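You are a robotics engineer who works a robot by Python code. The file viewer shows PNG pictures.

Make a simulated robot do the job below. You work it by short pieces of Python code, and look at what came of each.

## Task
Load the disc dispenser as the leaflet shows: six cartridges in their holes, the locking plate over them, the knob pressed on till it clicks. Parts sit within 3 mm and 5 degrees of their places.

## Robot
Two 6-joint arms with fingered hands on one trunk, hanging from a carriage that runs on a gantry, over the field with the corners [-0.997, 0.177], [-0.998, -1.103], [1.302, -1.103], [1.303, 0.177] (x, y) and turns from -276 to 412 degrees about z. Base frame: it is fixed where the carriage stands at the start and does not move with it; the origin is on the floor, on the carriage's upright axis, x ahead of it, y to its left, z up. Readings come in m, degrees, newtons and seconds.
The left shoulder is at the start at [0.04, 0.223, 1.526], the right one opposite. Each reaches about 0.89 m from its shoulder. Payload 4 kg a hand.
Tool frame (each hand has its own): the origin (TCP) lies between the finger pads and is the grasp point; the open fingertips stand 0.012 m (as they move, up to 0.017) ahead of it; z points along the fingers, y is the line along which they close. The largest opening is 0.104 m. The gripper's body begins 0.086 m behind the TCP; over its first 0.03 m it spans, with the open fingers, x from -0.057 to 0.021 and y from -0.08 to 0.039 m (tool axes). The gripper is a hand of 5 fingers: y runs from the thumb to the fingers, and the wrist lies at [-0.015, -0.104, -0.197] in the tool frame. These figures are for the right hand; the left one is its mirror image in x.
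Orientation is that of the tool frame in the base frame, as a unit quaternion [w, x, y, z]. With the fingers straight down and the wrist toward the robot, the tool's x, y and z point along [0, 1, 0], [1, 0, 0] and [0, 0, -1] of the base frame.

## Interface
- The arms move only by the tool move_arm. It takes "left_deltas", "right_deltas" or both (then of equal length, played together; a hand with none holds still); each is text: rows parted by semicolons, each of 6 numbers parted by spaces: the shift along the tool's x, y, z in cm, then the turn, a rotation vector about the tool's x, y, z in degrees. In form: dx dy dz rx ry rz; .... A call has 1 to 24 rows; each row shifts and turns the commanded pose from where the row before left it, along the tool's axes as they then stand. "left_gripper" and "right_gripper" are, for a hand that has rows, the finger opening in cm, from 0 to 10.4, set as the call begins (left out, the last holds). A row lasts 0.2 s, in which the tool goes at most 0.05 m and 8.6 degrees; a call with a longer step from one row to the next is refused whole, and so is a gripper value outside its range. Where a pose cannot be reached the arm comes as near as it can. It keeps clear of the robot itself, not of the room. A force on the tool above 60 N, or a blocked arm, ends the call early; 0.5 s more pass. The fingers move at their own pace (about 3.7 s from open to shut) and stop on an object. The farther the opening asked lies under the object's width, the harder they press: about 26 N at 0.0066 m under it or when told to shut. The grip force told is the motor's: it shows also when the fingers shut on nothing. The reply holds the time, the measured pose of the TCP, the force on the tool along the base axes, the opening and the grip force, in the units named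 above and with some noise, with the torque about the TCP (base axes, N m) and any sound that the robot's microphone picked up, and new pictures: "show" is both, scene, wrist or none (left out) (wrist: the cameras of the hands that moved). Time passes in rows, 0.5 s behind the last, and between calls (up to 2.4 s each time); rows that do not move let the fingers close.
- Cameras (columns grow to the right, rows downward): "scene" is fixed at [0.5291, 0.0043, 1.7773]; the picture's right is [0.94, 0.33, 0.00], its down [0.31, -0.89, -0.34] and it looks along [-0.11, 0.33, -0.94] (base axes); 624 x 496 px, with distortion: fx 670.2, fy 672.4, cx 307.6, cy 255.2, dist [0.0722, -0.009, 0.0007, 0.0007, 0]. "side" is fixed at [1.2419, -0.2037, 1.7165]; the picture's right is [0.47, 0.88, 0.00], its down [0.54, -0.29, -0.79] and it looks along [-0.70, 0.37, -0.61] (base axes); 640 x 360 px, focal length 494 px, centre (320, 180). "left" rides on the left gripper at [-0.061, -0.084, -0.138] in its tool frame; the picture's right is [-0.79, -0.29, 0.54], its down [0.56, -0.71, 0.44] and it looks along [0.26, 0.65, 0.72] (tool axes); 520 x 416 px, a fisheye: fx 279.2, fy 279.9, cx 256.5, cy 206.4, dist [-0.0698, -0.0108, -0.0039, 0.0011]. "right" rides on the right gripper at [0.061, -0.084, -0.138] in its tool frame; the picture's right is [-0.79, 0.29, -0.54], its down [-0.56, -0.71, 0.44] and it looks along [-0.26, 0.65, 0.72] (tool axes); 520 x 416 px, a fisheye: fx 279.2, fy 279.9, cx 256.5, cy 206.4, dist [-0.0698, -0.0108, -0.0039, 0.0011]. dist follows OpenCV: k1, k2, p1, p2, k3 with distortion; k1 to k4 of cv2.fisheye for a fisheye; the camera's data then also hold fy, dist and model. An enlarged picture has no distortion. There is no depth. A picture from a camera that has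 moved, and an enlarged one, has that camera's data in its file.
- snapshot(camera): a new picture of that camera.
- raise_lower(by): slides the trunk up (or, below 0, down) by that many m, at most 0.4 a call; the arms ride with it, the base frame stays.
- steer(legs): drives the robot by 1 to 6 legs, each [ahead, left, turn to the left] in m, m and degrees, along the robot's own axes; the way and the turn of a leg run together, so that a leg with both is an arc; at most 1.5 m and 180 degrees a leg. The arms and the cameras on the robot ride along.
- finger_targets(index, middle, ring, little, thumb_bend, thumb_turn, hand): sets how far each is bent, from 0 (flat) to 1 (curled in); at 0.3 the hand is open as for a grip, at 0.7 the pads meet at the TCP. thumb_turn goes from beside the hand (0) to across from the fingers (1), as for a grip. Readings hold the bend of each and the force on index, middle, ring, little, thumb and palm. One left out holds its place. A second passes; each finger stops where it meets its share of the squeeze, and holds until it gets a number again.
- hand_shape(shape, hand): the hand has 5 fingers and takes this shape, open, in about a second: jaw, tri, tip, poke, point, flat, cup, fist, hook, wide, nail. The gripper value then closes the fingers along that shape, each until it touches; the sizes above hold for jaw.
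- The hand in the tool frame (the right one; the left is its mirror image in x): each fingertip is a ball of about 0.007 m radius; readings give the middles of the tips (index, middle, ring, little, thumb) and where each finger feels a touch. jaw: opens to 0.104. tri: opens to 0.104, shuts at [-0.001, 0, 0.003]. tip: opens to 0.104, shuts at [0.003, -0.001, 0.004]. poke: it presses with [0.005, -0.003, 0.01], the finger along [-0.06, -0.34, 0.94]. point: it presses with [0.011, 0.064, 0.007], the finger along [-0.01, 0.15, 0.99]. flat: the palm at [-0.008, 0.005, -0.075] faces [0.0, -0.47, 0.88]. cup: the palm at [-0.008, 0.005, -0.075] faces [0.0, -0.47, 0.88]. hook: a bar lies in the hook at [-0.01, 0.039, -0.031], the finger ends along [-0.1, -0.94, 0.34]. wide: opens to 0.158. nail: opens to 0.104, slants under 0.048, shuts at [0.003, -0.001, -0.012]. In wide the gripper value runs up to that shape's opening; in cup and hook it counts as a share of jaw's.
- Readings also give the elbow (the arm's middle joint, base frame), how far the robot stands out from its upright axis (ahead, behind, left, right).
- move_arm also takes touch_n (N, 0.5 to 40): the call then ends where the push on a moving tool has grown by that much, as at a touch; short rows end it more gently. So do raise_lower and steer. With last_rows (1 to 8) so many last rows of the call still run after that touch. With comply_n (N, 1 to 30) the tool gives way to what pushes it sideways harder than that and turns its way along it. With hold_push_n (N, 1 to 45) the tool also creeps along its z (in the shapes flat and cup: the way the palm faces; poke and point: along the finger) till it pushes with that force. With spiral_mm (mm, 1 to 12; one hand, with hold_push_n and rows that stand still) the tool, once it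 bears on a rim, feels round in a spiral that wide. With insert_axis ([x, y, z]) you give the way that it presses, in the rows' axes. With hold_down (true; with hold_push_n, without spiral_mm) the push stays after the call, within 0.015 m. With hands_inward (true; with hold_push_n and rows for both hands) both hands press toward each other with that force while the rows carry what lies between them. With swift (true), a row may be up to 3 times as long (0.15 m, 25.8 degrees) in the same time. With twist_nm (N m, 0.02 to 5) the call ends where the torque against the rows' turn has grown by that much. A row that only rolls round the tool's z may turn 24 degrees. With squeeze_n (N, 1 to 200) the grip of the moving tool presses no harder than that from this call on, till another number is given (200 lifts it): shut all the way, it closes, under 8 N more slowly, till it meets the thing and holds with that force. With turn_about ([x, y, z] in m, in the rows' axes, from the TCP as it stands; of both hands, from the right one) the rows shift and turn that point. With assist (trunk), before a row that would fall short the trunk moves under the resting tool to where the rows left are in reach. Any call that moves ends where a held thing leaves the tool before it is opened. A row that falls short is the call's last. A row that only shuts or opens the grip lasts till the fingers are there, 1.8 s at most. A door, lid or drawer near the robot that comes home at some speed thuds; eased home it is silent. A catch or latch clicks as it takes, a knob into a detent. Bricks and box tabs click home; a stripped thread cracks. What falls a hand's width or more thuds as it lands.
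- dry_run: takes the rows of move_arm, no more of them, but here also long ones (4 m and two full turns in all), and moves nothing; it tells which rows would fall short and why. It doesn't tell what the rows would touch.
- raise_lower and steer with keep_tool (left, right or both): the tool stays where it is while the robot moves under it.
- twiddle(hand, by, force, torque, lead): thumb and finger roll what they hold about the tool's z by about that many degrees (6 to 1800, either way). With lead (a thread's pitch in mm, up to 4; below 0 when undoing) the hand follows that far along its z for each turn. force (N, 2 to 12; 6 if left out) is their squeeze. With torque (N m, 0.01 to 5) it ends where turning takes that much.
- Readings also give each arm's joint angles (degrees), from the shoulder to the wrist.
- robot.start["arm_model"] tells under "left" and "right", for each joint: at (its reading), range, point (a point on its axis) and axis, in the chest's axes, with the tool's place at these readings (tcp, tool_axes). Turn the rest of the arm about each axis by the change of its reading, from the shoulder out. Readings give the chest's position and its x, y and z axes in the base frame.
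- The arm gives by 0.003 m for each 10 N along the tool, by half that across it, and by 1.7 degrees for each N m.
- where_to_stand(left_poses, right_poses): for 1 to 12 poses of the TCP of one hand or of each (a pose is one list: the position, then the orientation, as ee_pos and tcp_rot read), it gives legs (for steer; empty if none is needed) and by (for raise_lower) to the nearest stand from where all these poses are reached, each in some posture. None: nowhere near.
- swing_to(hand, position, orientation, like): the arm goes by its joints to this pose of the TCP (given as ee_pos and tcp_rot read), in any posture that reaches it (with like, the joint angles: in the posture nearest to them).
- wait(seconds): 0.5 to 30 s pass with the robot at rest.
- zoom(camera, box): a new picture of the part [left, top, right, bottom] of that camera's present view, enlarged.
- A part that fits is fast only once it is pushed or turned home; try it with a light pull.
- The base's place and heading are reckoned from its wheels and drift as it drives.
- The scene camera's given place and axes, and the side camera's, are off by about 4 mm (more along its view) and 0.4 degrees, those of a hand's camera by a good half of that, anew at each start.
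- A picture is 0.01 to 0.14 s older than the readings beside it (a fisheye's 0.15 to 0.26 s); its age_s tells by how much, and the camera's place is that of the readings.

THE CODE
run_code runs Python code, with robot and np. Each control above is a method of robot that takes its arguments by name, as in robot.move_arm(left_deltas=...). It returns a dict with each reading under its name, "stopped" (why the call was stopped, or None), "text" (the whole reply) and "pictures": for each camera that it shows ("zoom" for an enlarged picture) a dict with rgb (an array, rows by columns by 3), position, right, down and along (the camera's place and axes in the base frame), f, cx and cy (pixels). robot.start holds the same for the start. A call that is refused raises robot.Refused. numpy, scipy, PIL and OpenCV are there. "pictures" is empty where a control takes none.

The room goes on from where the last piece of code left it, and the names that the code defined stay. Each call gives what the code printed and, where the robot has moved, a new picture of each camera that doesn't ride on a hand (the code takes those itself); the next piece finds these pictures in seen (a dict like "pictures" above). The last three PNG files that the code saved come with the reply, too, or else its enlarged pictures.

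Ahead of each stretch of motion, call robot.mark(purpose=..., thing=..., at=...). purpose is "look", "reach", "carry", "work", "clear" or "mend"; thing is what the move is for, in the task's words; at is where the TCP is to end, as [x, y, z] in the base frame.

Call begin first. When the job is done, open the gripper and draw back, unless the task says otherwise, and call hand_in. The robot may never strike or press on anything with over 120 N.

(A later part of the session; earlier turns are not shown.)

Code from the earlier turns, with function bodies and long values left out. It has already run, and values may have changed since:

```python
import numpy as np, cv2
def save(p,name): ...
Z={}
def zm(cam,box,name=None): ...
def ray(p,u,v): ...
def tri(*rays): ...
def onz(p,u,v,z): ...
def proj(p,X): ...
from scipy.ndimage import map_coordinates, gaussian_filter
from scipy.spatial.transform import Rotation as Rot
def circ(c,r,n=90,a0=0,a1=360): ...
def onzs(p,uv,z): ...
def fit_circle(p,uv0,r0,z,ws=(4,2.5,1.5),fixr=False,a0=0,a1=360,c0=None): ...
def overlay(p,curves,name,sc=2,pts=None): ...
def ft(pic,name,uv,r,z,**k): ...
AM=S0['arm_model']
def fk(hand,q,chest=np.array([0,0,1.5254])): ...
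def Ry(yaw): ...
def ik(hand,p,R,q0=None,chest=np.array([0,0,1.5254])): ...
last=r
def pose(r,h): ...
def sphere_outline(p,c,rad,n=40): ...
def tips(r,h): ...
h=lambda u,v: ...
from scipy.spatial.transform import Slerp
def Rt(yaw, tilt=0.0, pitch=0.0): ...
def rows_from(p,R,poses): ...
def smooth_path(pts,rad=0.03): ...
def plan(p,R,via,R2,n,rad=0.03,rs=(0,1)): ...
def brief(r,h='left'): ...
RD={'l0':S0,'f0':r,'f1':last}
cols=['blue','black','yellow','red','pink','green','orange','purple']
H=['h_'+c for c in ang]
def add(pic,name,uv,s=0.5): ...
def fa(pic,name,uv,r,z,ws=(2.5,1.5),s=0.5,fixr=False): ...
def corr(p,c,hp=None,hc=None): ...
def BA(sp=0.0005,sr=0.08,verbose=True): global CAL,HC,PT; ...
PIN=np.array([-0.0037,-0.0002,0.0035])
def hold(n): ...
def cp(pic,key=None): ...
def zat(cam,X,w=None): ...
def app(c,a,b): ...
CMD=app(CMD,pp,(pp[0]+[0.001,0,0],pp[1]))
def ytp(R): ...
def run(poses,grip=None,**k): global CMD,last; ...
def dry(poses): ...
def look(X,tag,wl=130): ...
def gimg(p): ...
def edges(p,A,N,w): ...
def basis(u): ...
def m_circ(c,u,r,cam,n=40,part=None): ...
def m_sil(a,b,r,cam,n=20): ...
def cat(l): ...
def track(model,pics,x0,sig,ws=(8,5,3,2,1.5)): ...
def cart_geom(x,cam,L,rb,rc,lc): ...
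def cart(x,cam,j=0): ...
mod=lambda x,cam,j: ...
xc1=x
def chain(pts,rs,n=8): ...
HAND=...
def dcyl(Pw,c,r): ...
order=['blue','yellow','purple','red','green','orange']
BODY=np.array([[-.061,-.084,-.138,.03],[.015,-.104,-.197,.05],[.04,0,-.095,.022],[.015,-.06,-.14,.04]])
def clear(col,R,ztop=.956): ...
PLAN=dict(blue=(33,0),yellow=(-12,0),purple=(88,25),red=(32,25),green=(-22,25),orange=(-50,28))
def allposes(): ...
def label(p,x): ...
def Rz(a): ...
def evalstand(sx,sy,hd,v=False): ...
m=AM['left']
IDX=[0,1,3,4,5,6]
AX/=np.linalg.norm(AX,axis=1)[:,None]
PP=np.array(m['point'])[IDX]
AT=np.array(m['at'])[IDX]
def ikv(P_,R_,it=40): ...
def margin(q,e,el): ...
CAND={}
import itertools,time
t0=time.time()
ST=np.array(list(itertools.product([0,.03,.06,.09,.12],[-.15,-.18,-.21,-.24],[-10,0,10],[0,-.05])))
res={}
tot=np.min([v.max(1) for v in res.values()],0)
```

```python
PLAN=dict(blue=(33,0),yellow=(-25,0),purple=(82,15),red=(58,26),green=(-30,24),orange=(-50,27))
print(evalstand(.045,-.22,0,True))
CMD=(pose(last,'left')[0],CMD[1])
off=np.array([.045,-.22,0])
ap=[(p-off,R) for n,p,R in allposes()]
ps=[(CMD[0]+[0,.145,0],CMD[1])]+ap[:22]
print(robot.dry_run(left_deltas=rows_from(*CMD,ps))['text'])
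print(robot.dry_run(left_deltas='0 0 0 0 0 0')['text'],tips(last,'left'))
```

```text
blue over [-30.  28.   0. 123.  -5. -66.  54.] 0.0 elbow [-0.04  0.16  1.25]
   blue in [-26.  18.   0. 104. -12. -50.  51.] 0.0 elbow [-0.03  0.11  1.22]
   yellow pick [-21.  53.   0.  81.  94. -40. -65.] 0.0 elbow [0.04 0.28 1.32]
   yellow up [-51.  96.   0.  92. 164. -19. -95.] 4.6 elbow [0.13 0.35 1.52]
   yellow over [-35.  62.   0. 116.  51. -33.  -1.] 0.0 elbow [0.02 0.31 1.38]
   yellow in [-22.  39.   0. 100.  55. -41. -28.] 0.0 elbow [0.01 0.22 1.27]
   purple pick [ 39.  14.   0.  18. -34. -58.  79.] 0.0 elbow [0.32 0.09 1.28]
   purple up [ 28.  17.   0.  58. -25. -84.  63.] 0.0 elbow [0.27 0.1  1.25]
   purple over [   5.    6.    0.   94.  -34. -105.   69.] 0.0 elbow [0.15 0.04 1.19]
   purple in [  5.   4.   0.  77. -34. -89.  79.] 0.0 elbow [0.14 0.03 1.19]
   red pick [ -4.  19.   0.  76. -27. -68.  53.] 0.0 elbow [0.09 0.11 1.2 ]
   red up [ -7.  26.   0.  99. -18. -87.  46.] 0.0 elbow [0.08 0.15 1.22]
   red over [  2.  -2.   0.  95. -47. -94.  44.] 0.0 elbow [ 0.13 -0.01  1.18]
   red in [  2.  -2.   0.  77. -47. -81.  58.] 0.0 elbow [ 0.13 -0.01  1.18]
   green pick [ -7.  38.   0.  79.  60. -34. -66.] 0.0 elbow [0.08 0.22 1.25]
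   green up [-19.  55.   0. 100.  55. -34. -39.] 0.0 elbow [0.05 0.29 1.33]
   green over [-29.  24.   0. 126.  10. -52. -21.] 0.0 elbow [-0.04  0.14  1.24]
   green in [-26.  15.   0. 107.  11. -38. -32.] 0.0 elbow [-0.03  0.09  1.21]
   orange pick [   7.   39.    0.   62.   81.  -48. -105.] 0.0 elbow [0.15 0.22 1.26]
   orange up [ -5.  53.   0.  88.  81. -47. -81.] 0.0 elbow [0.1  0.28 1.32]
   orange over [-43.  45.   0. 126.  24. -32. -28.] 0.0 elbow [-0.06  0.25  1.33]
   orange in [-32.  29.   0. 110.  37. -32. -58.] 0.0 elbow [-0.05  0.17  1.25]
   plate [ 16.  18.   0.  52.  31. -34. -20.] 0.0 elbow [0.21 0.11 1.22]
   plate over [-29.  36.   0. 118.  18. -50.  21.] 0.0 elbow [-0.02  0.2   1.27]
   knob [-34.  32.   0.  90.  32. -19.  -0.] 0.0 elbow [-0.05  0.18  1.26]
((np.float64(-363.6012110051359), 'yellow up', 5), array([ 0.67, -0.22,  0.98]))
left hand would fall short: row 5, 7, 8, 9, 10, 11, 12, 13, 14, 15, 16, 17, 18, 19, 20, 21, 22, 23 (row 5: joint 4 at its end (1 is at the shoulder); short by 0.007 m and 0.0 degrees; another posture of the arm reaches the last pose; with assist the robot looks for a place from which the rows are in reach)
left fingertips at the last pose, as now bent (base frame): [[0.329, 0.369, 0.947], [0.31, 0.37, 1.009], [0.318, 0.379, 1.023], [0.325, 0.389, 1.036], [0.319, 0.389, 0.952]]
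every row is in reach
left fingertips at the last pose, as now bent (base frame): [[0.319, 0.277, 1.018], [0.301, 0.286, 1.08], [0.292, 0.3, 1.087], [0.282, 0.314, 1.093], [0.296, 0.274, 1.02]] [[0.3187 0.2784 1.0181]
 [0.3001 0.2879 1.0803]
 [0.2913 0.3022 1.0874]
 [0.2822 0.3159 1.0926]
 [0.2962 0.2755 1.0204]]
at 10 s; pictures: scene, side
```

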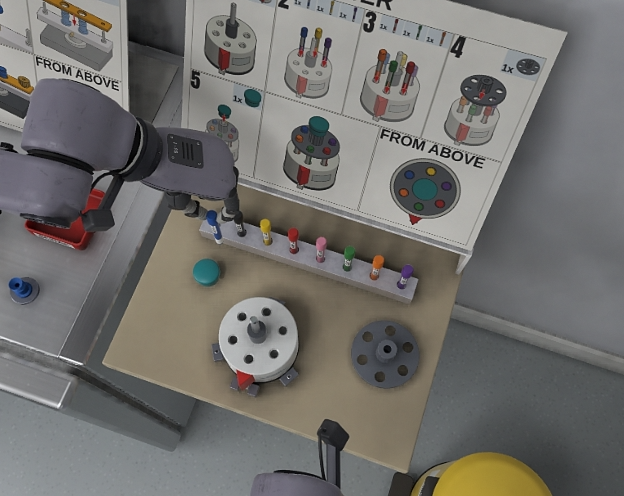

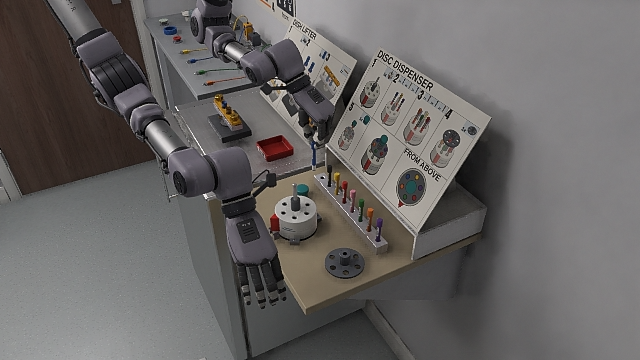

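```python
PLAN=dict(blue=(33,0),yellow=(-20,5),purple=(80,12),red=(60,25),green=(-30,24),orange=(-50,27))
def allposes():
    o=[]
    for col,(y,t) in PLAN.items():
        if col!='blue': o+=[(col+' pick',PT[col]-[0,0,.004],Rt(y-8,t)),(col+' up',PT[col]+[0,-.02,.075],Rt(y-8,t))]
        o+=[(col+' over',PT['h_'+col]+[0,0,.105],Rt(y,t)),(col+' in',PT['h_'+col]+[0,0,.04],Rt(y,t))]
    return o
for st in [(.04,-.205),(.04,-.19)]:
    print(evalstand(*st,0,True)); off=np.r_[st,0]
    ps=[(CMD[0]+[0,.13,0],CMD[1])]+[(p-off,R) for n,p,R in allposes()]
    print(robot.dry_run(left_deltas=rows_from(*CMD,ps))['text'].split('\n')[0])
```

```text
blue over [-27.  19.   0. 117. -10. -62.  49.] 0.0 elbow [-0.04  0.13  1.22]
   blue in [-25.  15.   0. 104. -14. -51.  49.] 0.0 elbow [-0.03  0.11  1.21]
   yellow pick [-27.  51.   0.  90.  76. -31. -48.] 0.0 elbow [0.01 0.28 1.32]
   yellow up [-45.  70.   0. 107.  60. -15. -12.] 0.0 elbow [0.02 0.34 1.42]
   yellow over [-28.  43.   0. 114.  35. -43.  -4.] 0.0 elbow [-0.01  0.25  1.29]
   yellow in [-23.  32.   0. 103.  36. -41. -18.] 0.0 elbow [-0.    0.2   1.25]
   purple pick [ 33.  13.   0.  30. -31. -60.  76.] 0.0 elbow [0.29 0.1  1.26]
   purple up [ 26.  13.   0.  58. -27. -79.  67.] 0.0 elbow [0.25 0.1  1.24]
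   purple over [  3.   3.   0.  91. -36. -97.  72.] 0.0 elbow [0.13 0.04 1.18]
   purple in [  3.   3.   0.  79. -36. -87.  79.] 0.0 elbow [0.13 0.03 1.18]
   red pick [ -3.  17.   0.  76. -28. -70.  55.] 0.0 elbow [0.09 0.12 1.19]
   red up [ -5.  18.   0.  94. -26. -84.  48.] 0.0 elbow [0.08 0.12 1.2 ]
   red over [  3.  -4.   0.  88. -48. -90.  51.] 0.0 elbow [ 0.13 -0.01  1.18]
   red in [  3.  -3.   0.  76. -48. -82.  60.] 0.0 elbow [ 0.13 -0.    1.18]
   green pick [ -7.  36.   0.  80.  56. -35. -64.] 0.0 elbow [0.08 0.22 1.25]
   green up [-15.  44.   0.  98.  47. -38. -43.] 0.0 elbow [0.05 0.26 1.28]
   green over [-27.  16.   0. 120.   9. -49. -28.] 0.0 elbow [-0.04  0.11  1.22]
   green in [-24.  12.   0. 107.   9. -39. -33.] 0.0 elbow [-0.03  0.09  1.21]
   orange pick [   6.   37.    0.   65.   78.  -48. -102.] 0.0 elbow [0.14 0.23 1.26]
   orange up [ -3.  44.   0.  87.  72. -48. -81.] 0.0 elbow [0.1  0.26 1.28]
   orange over [-36.  33.   0. 122.  29. -37. -43.] 0.0 elbow [-0.07  0.21  1.28]
   orange in [-31.  25.   0. 110.  35. -34. -58.] 0.0 elbow [-0.06  0.16  1.24]
((np.float64(-5.1144838630674965), 'yellow up', 3), array([ 0.66, -0.2 ,  0.98]))
every row is in reach
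   blue over [-26.  16.   0. 118. -12. -63.  46.] 0.0 elbow [-0.04  0.13  1.21]
   blue in [-25.  12.   0. 105. -16. -52.  48.] 0.0 elbow [-0.03  0.1   1.21]
   yellow pick [-27.  49.   0.  92.  71. -31. -44.] 0.0 elbow [0.   0.29 1.31]
   yellow up [-45.  67.   0. 109.  54. -18.  -9.] 0.0 elbow [0.01 0.35 1.41]
   yellow over [-27.  39.   0. 115.  32. -46.  -5.] 0.0 elbow [-0.01  0.25  1.27]
   yellow in [-22.  30.   0. 104.  34. -43. -18.] 0.0 elbow [-0.01  0.2   1.24]
   purple pick [ 31.  12.   0.  33. -32. -63.  77.] 0.0 elbow [0.28 0.1  1.25]
   purple up [ 25.  12.   0.  59. -28. -81.  67.] 0.0 elbow [0.25 0.1  1.23]
   purple over [  3.   1.   0.  91. -38. -97.  72.] 0.0 elbow [0.13 0.04 1.18]
   purple in [  3.   1.   0.  79. -38. -87.  80.] 0.0 elbow [0.13 0.04 1.18]
   red pick [ -3.  15.   0.  77. -30. -71.  55.] 0.0 elbow [0.09 0.12 1.19]
   red up [ -5.  16.   0.  95. -28. -85.  47.] 0.0 elbow [0.08 0.13 1.19]
   red over [  3.  -6.   0.  88. -50. -90.  51.] 0.0 elbow [ 0.13 -0.01  1.19]
   red in [  3.  -5.   0.  76. -50. -82.  60.] 0.0 elbow [0.13 0.   1.18]
   green pick [ -8.  35.   0.  82.  53. -35. -61.] 0.0 elbow [0.07 0.23 1.24]
   green up [-15.  42.   0. 100.  44. -40. -41.] 0.0 elbow [0.04 0.26 1.27]
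   green over [-26.  12.   0. 120.   7. -51. -31.] 0.0 elbow [-0.04  0.1   1.21]
   green in [-24.   9.   0. 108.   7. -40. -35.] 0.0 elbow [-0.03  0.09  1.2 ]
   orange pick [  5.  36.   0.  69.  75. -47. -99.] 0.0 elbow [0.13 0.24 1.25]
   orange up [ -4.  43.   0.  90.  69. -48. -78.] 0.0 elbow [0.09 0.27 1.27]
   orange over [-35.  29.   0. 123.  27. -40. -46.] 0.0 elbow [-0.07  0.2   1.26]
   orange in [-31.  22.   0. 111.  32. -36. -59.] 0.0 elbow [-0.06  0.16  1.24]
((np.float64(-2.4584846189604193), 'yellow up', 3), array([ 0.66, -0.19,  0.98]))
every row is in reach
at 10 s; pictures: scene, side
```

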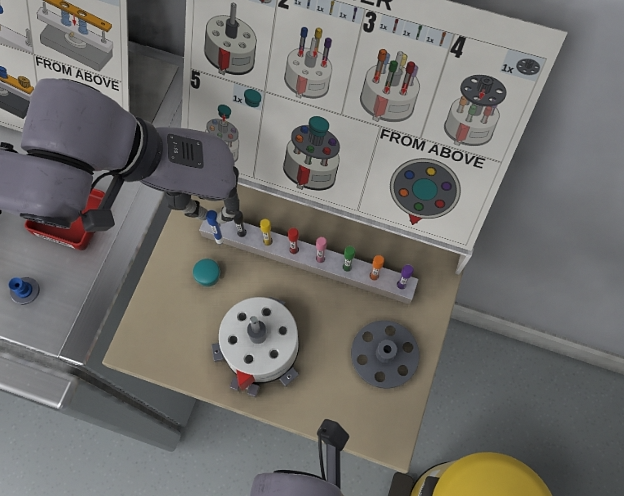

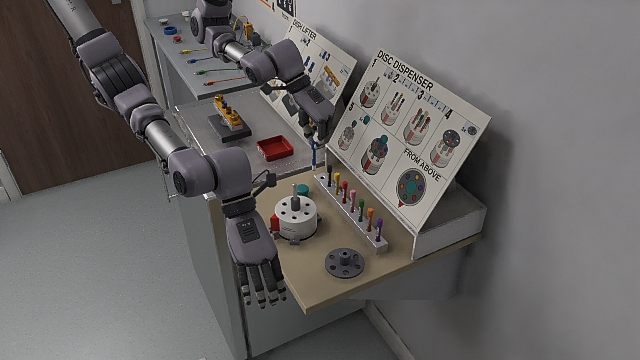

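```python
def okrows(ps):
    t=robot.dry_run(left_deltas=rows_from(*CMD,ps))['text'].split('\n')[0]
    if 'every row is in reach' not in t: raise RuntimeError(t)
okrows([(CMD[0]+[-.025,.12,0],CMD[1])])
robot.mark(purpose='carry',thing='blue cartridge',at=[0.368,0.198,0.953])
r1=robot.steer(legs=[[0.025,-0.12,0]],keep_tool='left'); brief(r1); print(r1['robot x, y, heading']); last=r1
if not r1['stopped']:
    last=robot.steer(legs=[[0.015,-0.075,0]]); brief(last); print(last['robot x, y, heading'],last['chest axes'])
p,R=pose(last,'left')
look(p+[0,0,-.04],'c2',130); Z['l2_body']=zat('left',PT['h_blue']+[.02,-.01,0.01],150); save(Z['l2_body'],'a.png')
```

```text
t 12.9 stop None p [0.3076 0.2754 1.022 ] yaw/tilt/pitch [25.16  0.18 -0.29] F [0.1, 0.1, -0.1] T [-0.03, 0.0, 0.02] w 0.0094 g 9.7 ff [8.9, 0.1, 0.0, 0.0, 8.8, 0.0]
   tips [-0.006, 0.0095, 0.004] [0.0102, -0.0032, -0.0583] [0.0001, -0.0128, 0.0026] q [-39.0, 26.6, 0.0, 122.2, -7.7, -53.7, 50.5] chest [0.0249, -0.1257, 1.5261]
   extra {'left_touch': [[-0.0058, 0.0044, 0.0039], None, None, None, [-0.0017, -0.0085, 0.003]]}
[0.0231, -0.1234, 0.2]
t 14.3 stop None p [0.3235 0.1994 1.0221] yaw/tilt/pitch [25.16  0.09 -0.35] F [-0.5, 0.1, -0.2] T [0.04, -0.01, 0.01] w 0.0094 g 9.7 ff [8.9, 0.0, 0.0, 0.0, 8.9, 0.1]
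   tips [-0.006, 0.0095, 0.004] [0.0102, -0.0032, -0.0583] [0.0001, -0.0128, 0.0026] q [-39.0, 26.6, 0.0, 122.2, -7.7, -53.7, 50.5] chest [0.0408, -0.1989, 1.5261]
   extra {'left_touch': [[-0.0052, 0.0045, 0.0047], None, None, None, [-0.0016, -0.0075, 0.0024]]}
[0.0405, -0.2018, 0.3] [[1.0, 0.0039, 0.0], [-0.0039, 1.0, 0.0001], [0.0, -0.0001, 1.0]]
at 14 s; pictures: scene, side, s_v.png, d_v.png, a.png
```

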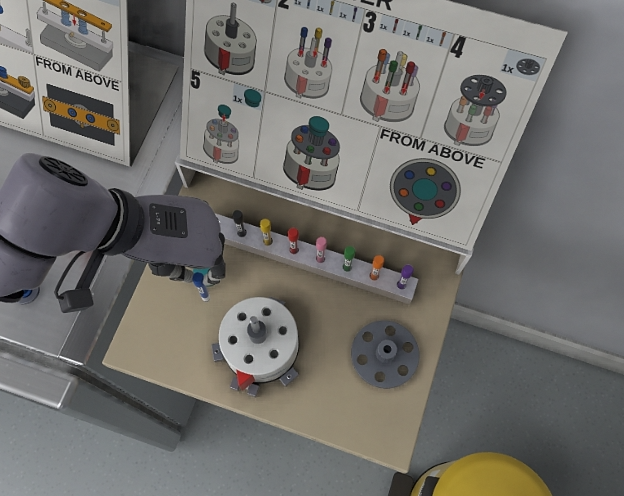

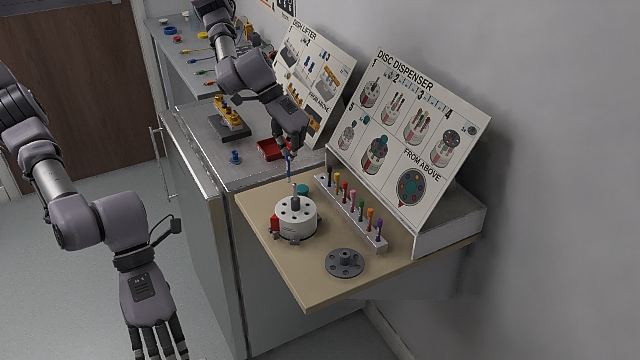

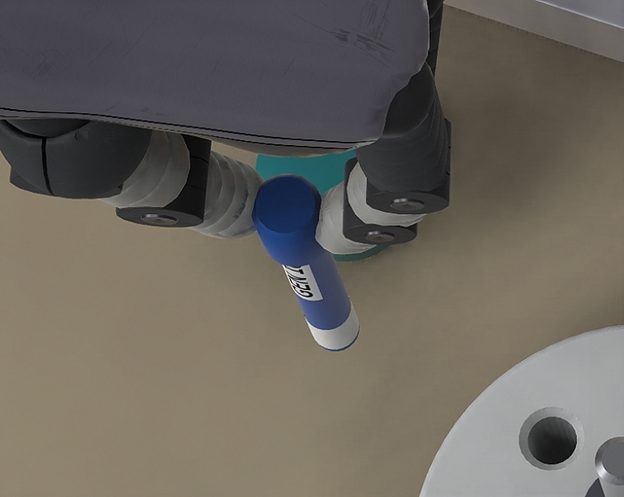

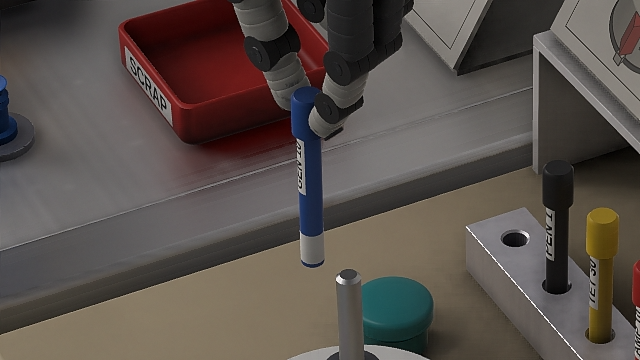

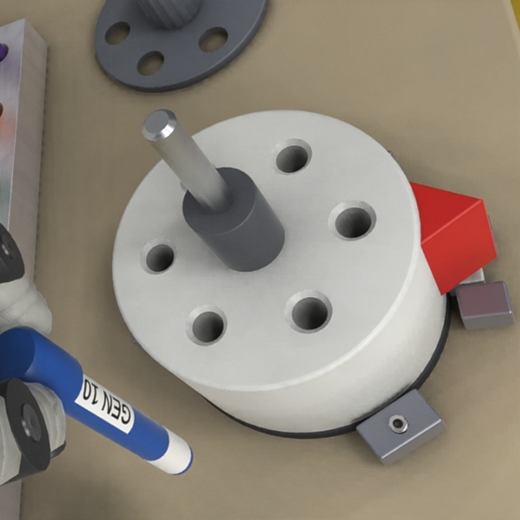

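```python
UP=np.array([0,0,1.]); DC=np.mean([PT[k] for k in H],0); print(DC)
FILLED=[]
def disp_geom(cam,ri=.0055,di=.0017):
    l=[]
    for k in H:
        if k[2:] in FILLED: continue
        l+=[m_circ(PT[k],UP,.00725,cam,24),m_circ(PT[k]-[0,0,di],UP,ri,cam,16,'far')]
    l+=[m_circ(PT['post'],UP,.0035,cam,20),m_sil(PT['post']-[0,0,.004],PT['post']-[0,0,.044],.005,cam,14),m_circ(PT['collar'],UP,.012,cam,30),m_circ(DC,UP,.012,cam,16,'near')]
    return cat(l)
x,i=track(lambda x,cam,j:disp_geom(cam,*x),[cp(Z['s_body']),cp(Z['d_b1'])],[.0055,.0017],[.001,.001],ws=(2,1.5)); print('inner r, depth',x*1e3,i); RI=tuple(x)
def locate(pic,d0=(0,0,0),geom=None,ws=(6,4,2.5,1.5),rs=0.15):
    # returns the picture with its pose refined against the known scene, and the shift world - reading
    q=cp(pic); o=q['position']; geom=geom or (lambda cam:disp_geom(cam,*RI))
    X,T=geom(o+np.array(d0))
    def mod(x,cam,j):
        D=Rot.from_rotvec(x[3:]).as_matrix(); return (X-o-x[:3])@D+o, T@D
    x,i=track(mod,[q],np.r_[d0,0,0,0],[.003]*3+[np.radians(rs)/4]*3,ws=ws)
    D=Rot.from_rotvec(x[3:]).as_matrix(); q=dict(q); q['position']=o+x[:3]
    for k in ('right','down','along'): q[k]=D@q[k]
    print('locate',(x[:3]*1e3).round(2),np.degrees(x[3:]).round(2),i); return q,(o,x)
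def like(pic,ox):
    q=cp(pic); o,x=ox; D=Rot.from_rotvec(x[3:]).as_matrix(); q['position']=q['position']+x[:3]
    for k in ('right','down','along'): q[k]=D@q[k]
    return q
q=cp(Z['l2_body']); d0=PT['h_blue']-onz(q,206,325,DC[2]); print(d0)
q,ox=locate(Z['l2_body'],d0,ws=(3,2,1.5))
pics=[cp(Z['d_c2']),cp(Z['s_c2']),like(Z['l_c2'],ox)]
A,e=tri(ray(pics[0],306,95),ray(pics[1],286,202))
x,i=track(cart,pics[:2],np.r_[A,0,0],[.005]*3+[.05]*2); print(x*1e3,i)
x,i=track(cart,pics,x,[.005]*3+[.05]*2); print(x*1e3,i); xc=x
overlay(q,[disp_geom(q['position'],*RI)[0],cart(x,q['position'])[0]],'a.png')
print('in tool',R.T@(x[:3]-p-ox[1][:3]),label(pics[1],x))
```

```text
[0.3986 0.1774 0.9132]
inner r, depth [5.4405 1.9684] (np.float64(0.1), [322, 309], 334)
[ 0.0013  0.0003 -0.    ]
locate [ 1.17 -0.05  1.34] [-0.09  0.09  0.07] (np.float64(0.1), [285], 334)
[ 324.5857  196.0687 1026.2097  -29.8118   -6.3595] (np.float64(0.31), [123, 117], 136)
[ 324.6103  195.8682 1026.112   -30.2533   -4.16  ] (np.float64(0.33), [122, 111, 120], 136)
in tool [-0.0031 -0.0015 -0.0027] (np.float64(18.9), np.float64(-47.1), np.float64(-0.9), np.float64(4.7))
at 14 s; pictures: a.png
```

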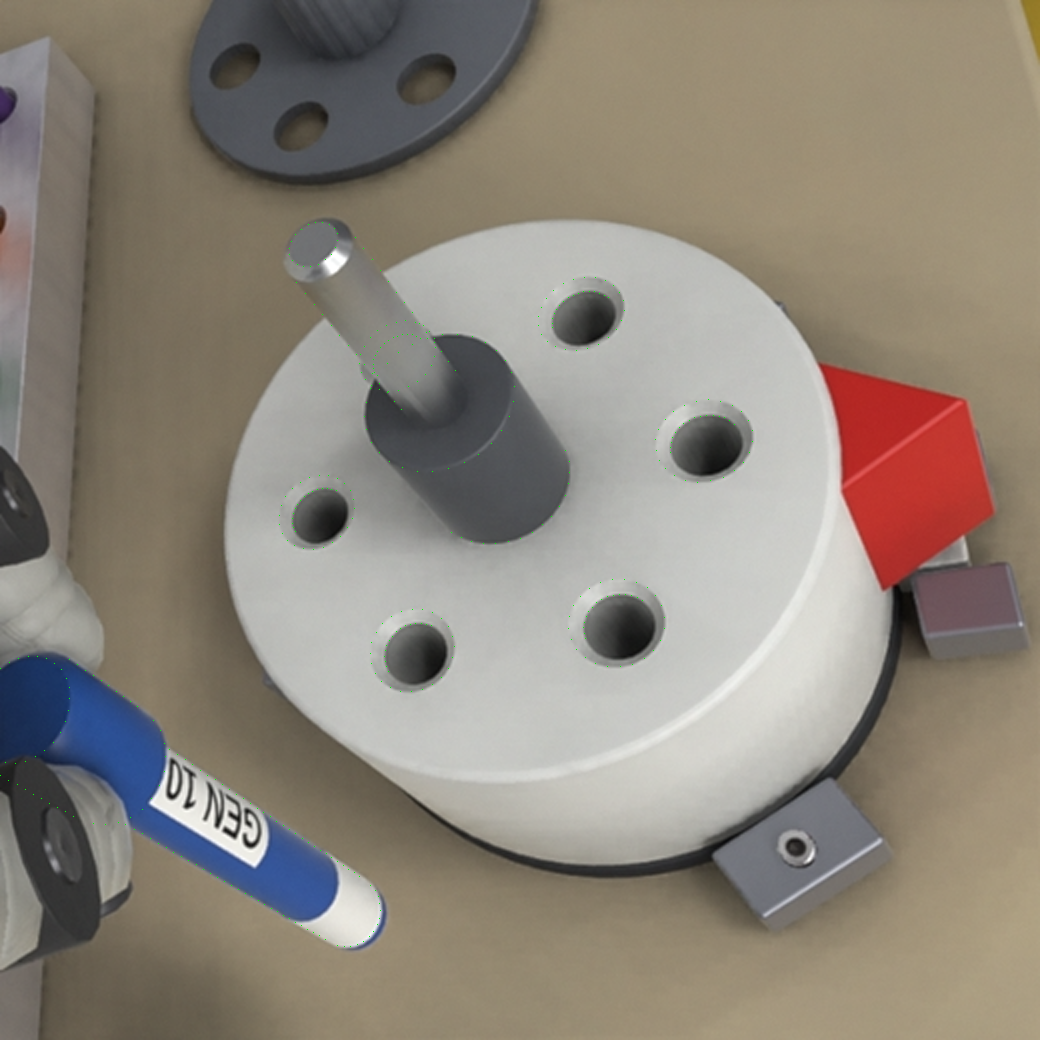

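```python
CMD=pose(last,'left'); OFF=ox[1][:3].copy()
LC=.088
def axis(x): u=np.array([x[3],x[4],-1.]); return u/np.linalg.norm(u)
def align(x,top,dyaw=0,k=1.):
    u=axis(x); D=Rz(dyaw)@Rot.from_rotvec(k*np.cross(u,-UP)).as_matrix()
    return np.array(top)-OFF+D@(CMD[0]+OFF-x[:3]), D@CMD[1]
def measure(top,tag,use='dsl',show=True):
    global OFF
    top=np.array(top,float); p,R=pose(last,'left')
    pl=zat('left',(top-[0,0,.05])*.7+DC*.3,150); pd=zat('side',top-[0,0,.055]); ps=zat('scene',top-[0,0,.06])
    Z['l_'+tag],Z['d_'+tag],Z['s_'+tag]=pl,pd,ps; RD[tag]=last
    q,ox=locate(pl,CMD[0]+OFF-p)
    allp=dict(d=cp(pd),s=cp(ps),l=q)
    x,i=track(cart,[allp[c] for c in use],np.r_[top,0,0],[.005]*3+[.05]*2,ws=(10,8,5,3,2,1.5))
    b=x[:3]+axis(x)*LC
    print('top',x[:3],'bottom',b,'tilt deg',np.degrees(x[3:5]).round(2),i,'in tool',(R.T@(x[:3]-p-ox[1][:3])*1e3).round(1),'world-cmd',((p+ox[1][:3]-CMD[0])*1e3).round(2))
    if show:
        for c in 'sdl': overlay(allp[c],[disp_geom(allp[c]['position'],*RI)[0],cart(x,allp[c]['position'])[0]],c+'_v.png',1.5)
    return x
top=PT['h_blue']+[0,0,LC+.006]
t,Rn=align(xc,top,3)
ps=plan(*CMD,[t+[0,0,.015],t],Rn,7,rad=.02); okrows(ps); run(ps)
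xc=measure(top,'b2'); print('bottom - hole mm',((xc[:3]+axis(xc)*LC-PT['h_blue'])*1e3).round(2))
```

```text
t 16.2 stop None p [0.3681 0.1984 1.0021] yaw/tilt/pitch [28.25 -0.2  -2.12] F [-0.8, 0.0, -0.4] T [0.03, 0.04, -0.02] w 0.0094 g 9.8 ff [8.9, 0.0, 0.0, 0.0, 8.8, 0.0]
   tips [-0.006, 0.0095, 0.004] [0.0102, -0.0032, -0.0583] [0.0001, -0.0128, 0.0026] q [-29.0, 19.4, 0.0, 114.6, -9.9, -54.1, 45.9] chest [0.0409, -0.1993, 1.5261]
   extra {'left_touch': [[-0.0042, 0.0048, 0.0043], None, None, None, [-0.0016, -0.0079, 0.0033]], "left joints allow a turn about the tool's z of": [150.0, -100.0]}
   cmd [0.3688 0.1975 1.0032] [28.16 -0.43 -2.02] meas-cmd mm [-0.7  0.9 -1.1] fk-cmd [ 0.5 -0.1  0.4]
locate [ 1.61 -0.74  1.07] [-0.05  0.09 -0.03] (np.float64(0.1), [288], 334)
top [0.3697 0.1944 1.0077] bottom [0.3698 0.1945 0.9197] tilt deg [0.05 0.08] (np.float64(0.3), [111, 117, 118], 136) in tool [-2.9 -1.4 -4.5] world-cmd [ 0.87  0.19 -0.03]
bottom - hole mm [-0.26  0.59  6.46]
at 16 s; pictures: scene, side, s_v.png, d_v.png, l_v.png
```

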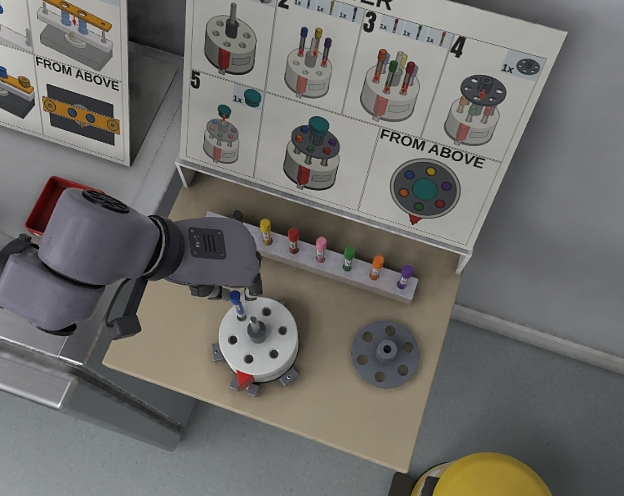

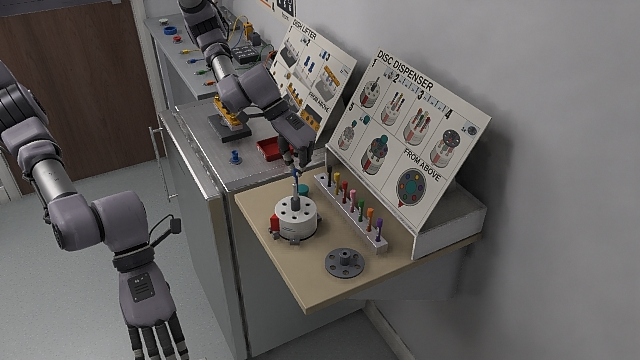

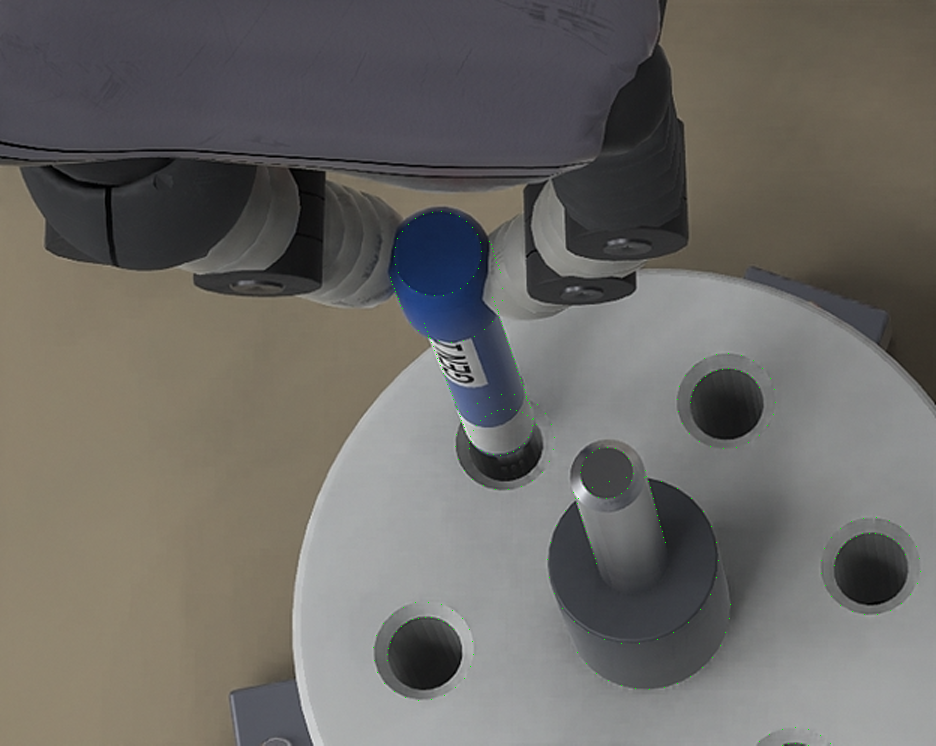

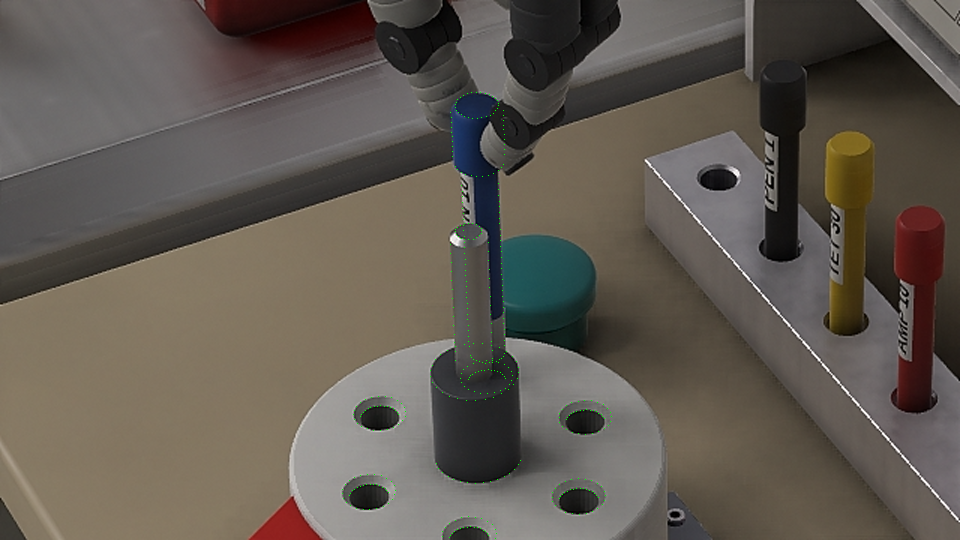

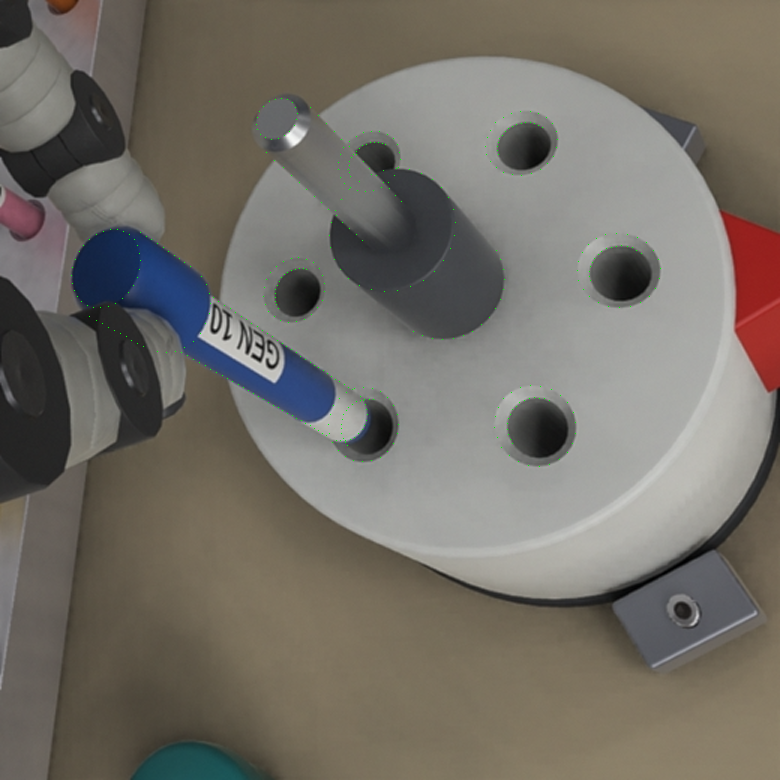

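```python
q=cp(Z['s_body'])
for dd in (.040,.042,.044,.046,.048,.05): print(dd,np.linalg.norm((onz(q,*h(760,601),DC[2]-dd)-PT['h_red'])[:2])*1e3)
dep=[dd for dd in np.arange(.03,.056,.0005) if np.linalg.norm((onz(q,*h(760,601),DC[2]-dd)-PT['h_red'])[:2])>.00544][0]; print(dep)
def insert(x,col,dep,extra=.004):
    hole=PT['h_'+col]; t,Rn=align(x,np.r_[hole[:2],x[2]]); D=x[2]-LC-hole[2]+dep
    zs=[.002]+list(np.linspace(.002,D-.004,int(np.ceil((D-.006)/.0048))+1)[1:])+[D-.002]+list(np.arange(D-.001,D+extra+1e-6,.001))
    ps=[(t-[0,0,z],Rn) for z in zs]; okrows(ps); run(ps,touch_n=3); print('expected z',t[2]-D)
    return t,Rn,t[2]-D
ins=insert(xc,'blue',dep,.005)
print(last['text'][-600:])
xs=measure(PT['h_blue']+[0,0,LC-dep],'b3')
```

```text
0.04 4.59729243133566
0.042 5.015961888167975
0.044 5.434705461819142
0.046 5.853507245979644
0.048 6.272355580607757
0.05 6.691241724019757
0.04450000000000001
t 20.1 stop stopped in row 17 (left hand): the force on the tool changed by as much as was asked; the commanded pose now lies on the row's line, as far along as the tool got p [0.3703 0.1963 0.9525] yaw/tilt/pitch [27.99 -0.2  -2.12] F [-0.4, 0.5, 1.1] T [-0.01, 0.01, 0.01] w 0.0094 g 10.2 ff [9.0, 0.0, 0.0, 0.0, 9.2, 0.1]
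   tips [-0.006, 0.0095, 0.004] [0.0102, -0.0032, -0.0583] [0.0001, -0.0128, 0.0026] q [-26.4, 15.2, 0.0, 104.0, -13.3, -45.7, 45.3] chest [0.0409, -0.1993, 1.5261]
   extra {'left_touch': [[-0.0054, 0.0049, 0.0034], None, None, None, [-0.0011, -0.0081, 0.0031]], "left joints allow a turn about the tool's z of": [160.0, -120.0], 'stopped in row 17 (left hand)': "the force on the tool changed by as much as was asked; the commanded pose now lies on the row's line, as far along as the tool got"}
   cmd [0.3692 0.197  0.9472] [28.16 -0.48 -1.94] meas-cmd mm [ 1.1 -0.7  5.3] fk-cmd [ 1.7 -1.7  5.4]
   CMD reset to measured
expected z 0.95224363598268
01, -0.0586, 0.0012]]
right_joint angles: [30.1, -15.6, 0.0, 51.6, 158.4, 46.6, -166.7]
right_elbow: [0.2738, -0.33, 1.2539]
left joints allow a turn about the tool's z of: [160.0, -120.0]
trunk travel left (down, up): [-0.699, 0.101]
robot x, y, heading: [0.0406, -0.2021, 0.3]
stands out: [0.699, 0.143, 0.46, 0.291]
chest position: [0.0409, -0.1993, 1.5261]
chest axes: [[1.0, 0.0039, 0.0], [-0.0039, 1.0, 0.0001], [0.0, -0.0001, 1.0]]
stopped in row 17 (left hand): the force on the tool changed by as much as was asked; the commanded pose now lies on the row's line, as far along as the tool got
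locate [ 0.48 -0.2   1.14] [-0.01 -0.    0.06] (np.float64(0.11), [253], 334)
top [0.371  0.1924 0.9567] bottom [0.3698 0.1942 0.8687] tilt deg [-0.76  1.18] (np.float64(0.32), [57, 94, 69], 136) in tool [-3.4 -1.4 -3.1] world-cmd [ 0.48 -0.2   1.14]
at 20 s; pictures: scene, side, s_v.png, d_v.png, l_v.png
```

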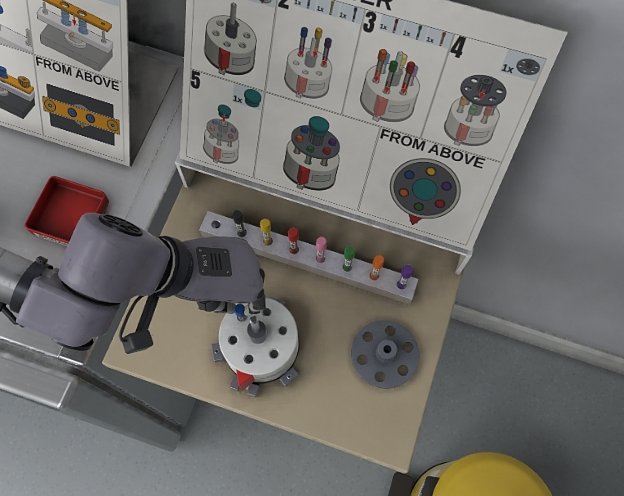

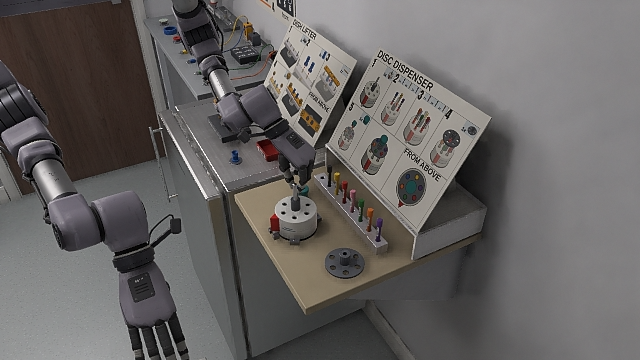

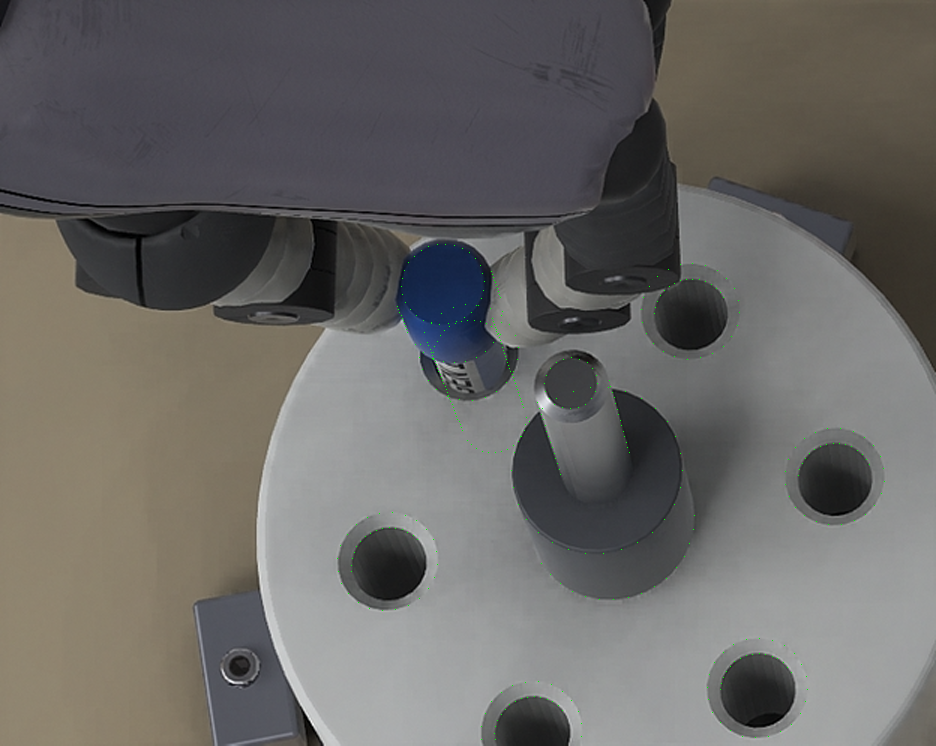

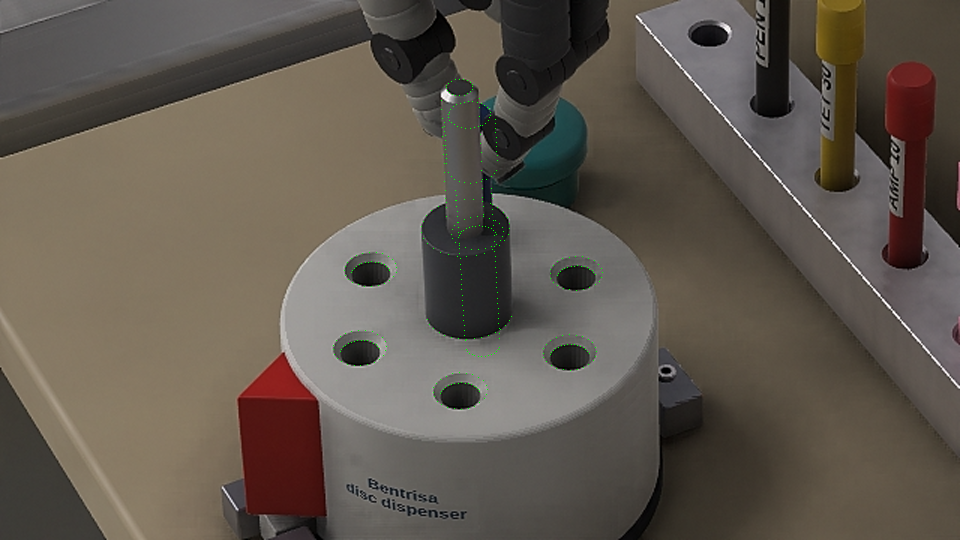

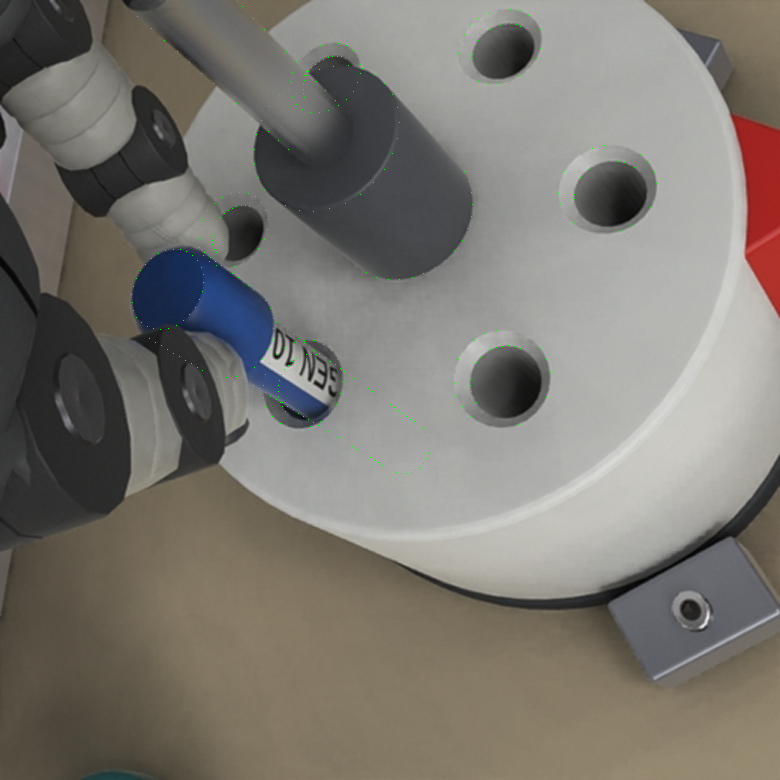

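```python
CMD=(np.r_[ins[0][:2],0.9525],ins[1]); OFF=np.array([.0013,-.0003,.0005]); DEP=.0445; ZT=DC[2]+LC-DEP
FILLED=['blue']; TAKEN=['blue']
def pathclear(ps,skip=(),held=False):
    worst=(1,''); prev=CMD
    for p2,R2 in ps:
        for f in (.33,.66,1):
            p=prev[0]*(1-f)+p2*f; R=Slerp([0,1],Rot.from_matrix([prev[1],R2]))(f).as_matrix()
            Pw=HAND[:,:3]@R.T+p+OFF; rr=HAND[:,3]
            if held:
                c=p+OFF+R@PIN; Pw=np.r_[Pw,[c-[0,0,z] for z in np.linspace(0,.075,12)]]; rr=np.r_[rr,[.005]*12]
            ob=[('post',PT['post'],.005),('collar',PT['collar'],.012),('body',DC,.052)]+[('in '+k,np.r_[PT['h_'+k][:2],ZT],.007) for k in FILLED]+[(k,PT[k],.007) for k in cols if k not in TAKEN]
            for n,c,r in ob:
                if n not in skip: worst=min(worst,((dcyl(Pw,c,r)-rr).min(),n))
            AL=np.r_[HAND,BODY]; nn=np.array([0,-1,.565])/np.hypot(1,.565)
            worst=min(worst,(((AL[:,:3]@R.T+p-[0,.370,.936])@nn-AL[:,3]).min(),'leaflet'))
        prev=(p2,R2)
    print('clearance %.1f mm to %s'%(worst[0]*1e3,worst[1])); return worst[0]
def release(col,w=2.3,up=.028):
    p,R=CMD; robot.mark(purpose='clear',thing=col+' cartridge',at=(p+[0,0,up]).tolist())
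    ps=[(p,R)]*2+plan(p,R,[p+[0,0,up]],R,4); okrows(ps); run(ps,grip=w)
PIN=np.array([-0.0032,-0.001,0.0035])
def grasp_pose(col,depth=.008):
    y,t=PLAN[col]; R=Rt(y-4,t); return PT[col]-[0,0,depth]-R@PIN-OFF,R
def rack_geom(cam,names=None):
    l=[]
    for k in names or cols:
        if k in TAKEN: continue
        A=PT[k]; l+=[m_circ(A,UP,.00578,cam,24),m_sil(A-UP*.002,A-UP*.017,.007,cam,8),m_circ(A-UP*.0188,UP,.0068,cam,10,'near'),m_sil(A-UP*.03,A-UP*.06,.00495,cam,12)]
    return cat(l)
def hovercheck(col,tag):
    p,R=pose(last,'left'); pl=zat('left',PT[col]-[0,0,.01],150); Z['l_'+tag]=pl; RD[tag]=last
    q,ox=locate(pl,CMD[0]+OFF-p,rack_geom,ws=(8,5,3,2,1.5))
    D=Rot.from_rotvec(ox[1][3:]).as_matrix(); pw=ox[0]+ox[1][:3]+D@(p-ox[0])
    print('world-cmd',((pw-CMD[0])*1e3).round(2),'OFF',OFF*1e3)
    T=(tips(last,'left')-p)@D.T+pw
    overlay(q,[rack_geom(q['position'])[0]]+[sphere_outline(q,t,.007,60) for t in T[[0,4]]],'l_v.png',1.5)
    ps=cp(zat('scene',PT[col])); overlay(ps,[rack_geom(ps['position'])[0]]+[sphere_outline(ps,t,.007,60) for t in T[[0,4]]],'s_v.png',1.5)
    return pw-CMD[0]
release('blue')
PLAN['yellow']=(-20,3)
g,Rg=grasp_pose('yellow'); hv=g+[0,0,.022]
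ps=plan(*CMD,[hv+[0,0,.022],hv],Rg,13,rad=.025,rs=(0,.95)); assert pathclear(ps)>.003; okrows(ps+[(g,Rg)])
robot.mark(purpose='reach',thing='yellow cartridge',at=g.tolist())
run(ps); wc=hovercheck('yellow','y0')
```

```text
t 22.5 stop None p [0.3676 0.1963 0.9801] yaw/tilt/pitch [28.15 -0.2  -2.12] F [-0.3, 0.3, 0.6] T [0.03, 0.01, 0.0] w 0.0221 g 0.1 ff [0.1, 0.0, 0.1, 0.0, 0.1, 0.0]
   tips [-0.007, 0.0179, 0.0035] [0.0098, -0.0048, -0.047] [-0.0005, -0.0191, 0.003] q [-28.0, 17.1, 0.0, 110.1, -11.6, -50.4, 45.3] chest [0.0409, -0.1993, 1.5261]
   extra {"left joints allow a turn about the tool's z of": [160.0, -110.0]}
   cmd [0.3692 0.197  0.9805] [28.16 -0.48 -1.94] meas-cmd mm [-1.6 -0.7 -0.4] fk-cmd [ 0.2 -1.6  0.3]
clearance 7.4 mm to yellow
t 25.4 stop None p [0.3581 0.3205 0.9617] yaw/tilt/pitch [-23.92   2.99  -0.03] F [0.7, -0.4, -0.7] T [0.01, 0.02, 0.02] w 0.0221 g 0.0 ff [0.1, 0.1, 0.1, 0.0, 0.0, 0.0]
   tips [-0.007, 0.0179, 0.0035] [0.0098, -0.0048, -0.047] [-0.0005, -0.0191, 0.003] q [-30.1, 54.2, 0.0, 94.5, 73.2, -28.0, -36.6] chest [0.0409, -0.1994, 1.5261]
   extra {"left joints allow a turn about the tool's z of": [130.0, -200.0]}
   cmd [0.3594 0.3197 0.9608] [-24.   3.  -0.] meas-cmd mm [-1.3  0.8  0.9] fk-cmd [ 1.3 -0.5  0.1]
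locate [ 0.45 -0.93  2.82] [ 0.05 -0.01  0.17] (np.float64(0.4), [274], 518)
world-cmd [-0.92  0.28  3.76] OFF [ 1.3 -0.3  0.5]
at 25 s; pictures: scene, side, l_v.png, s_v.png
```

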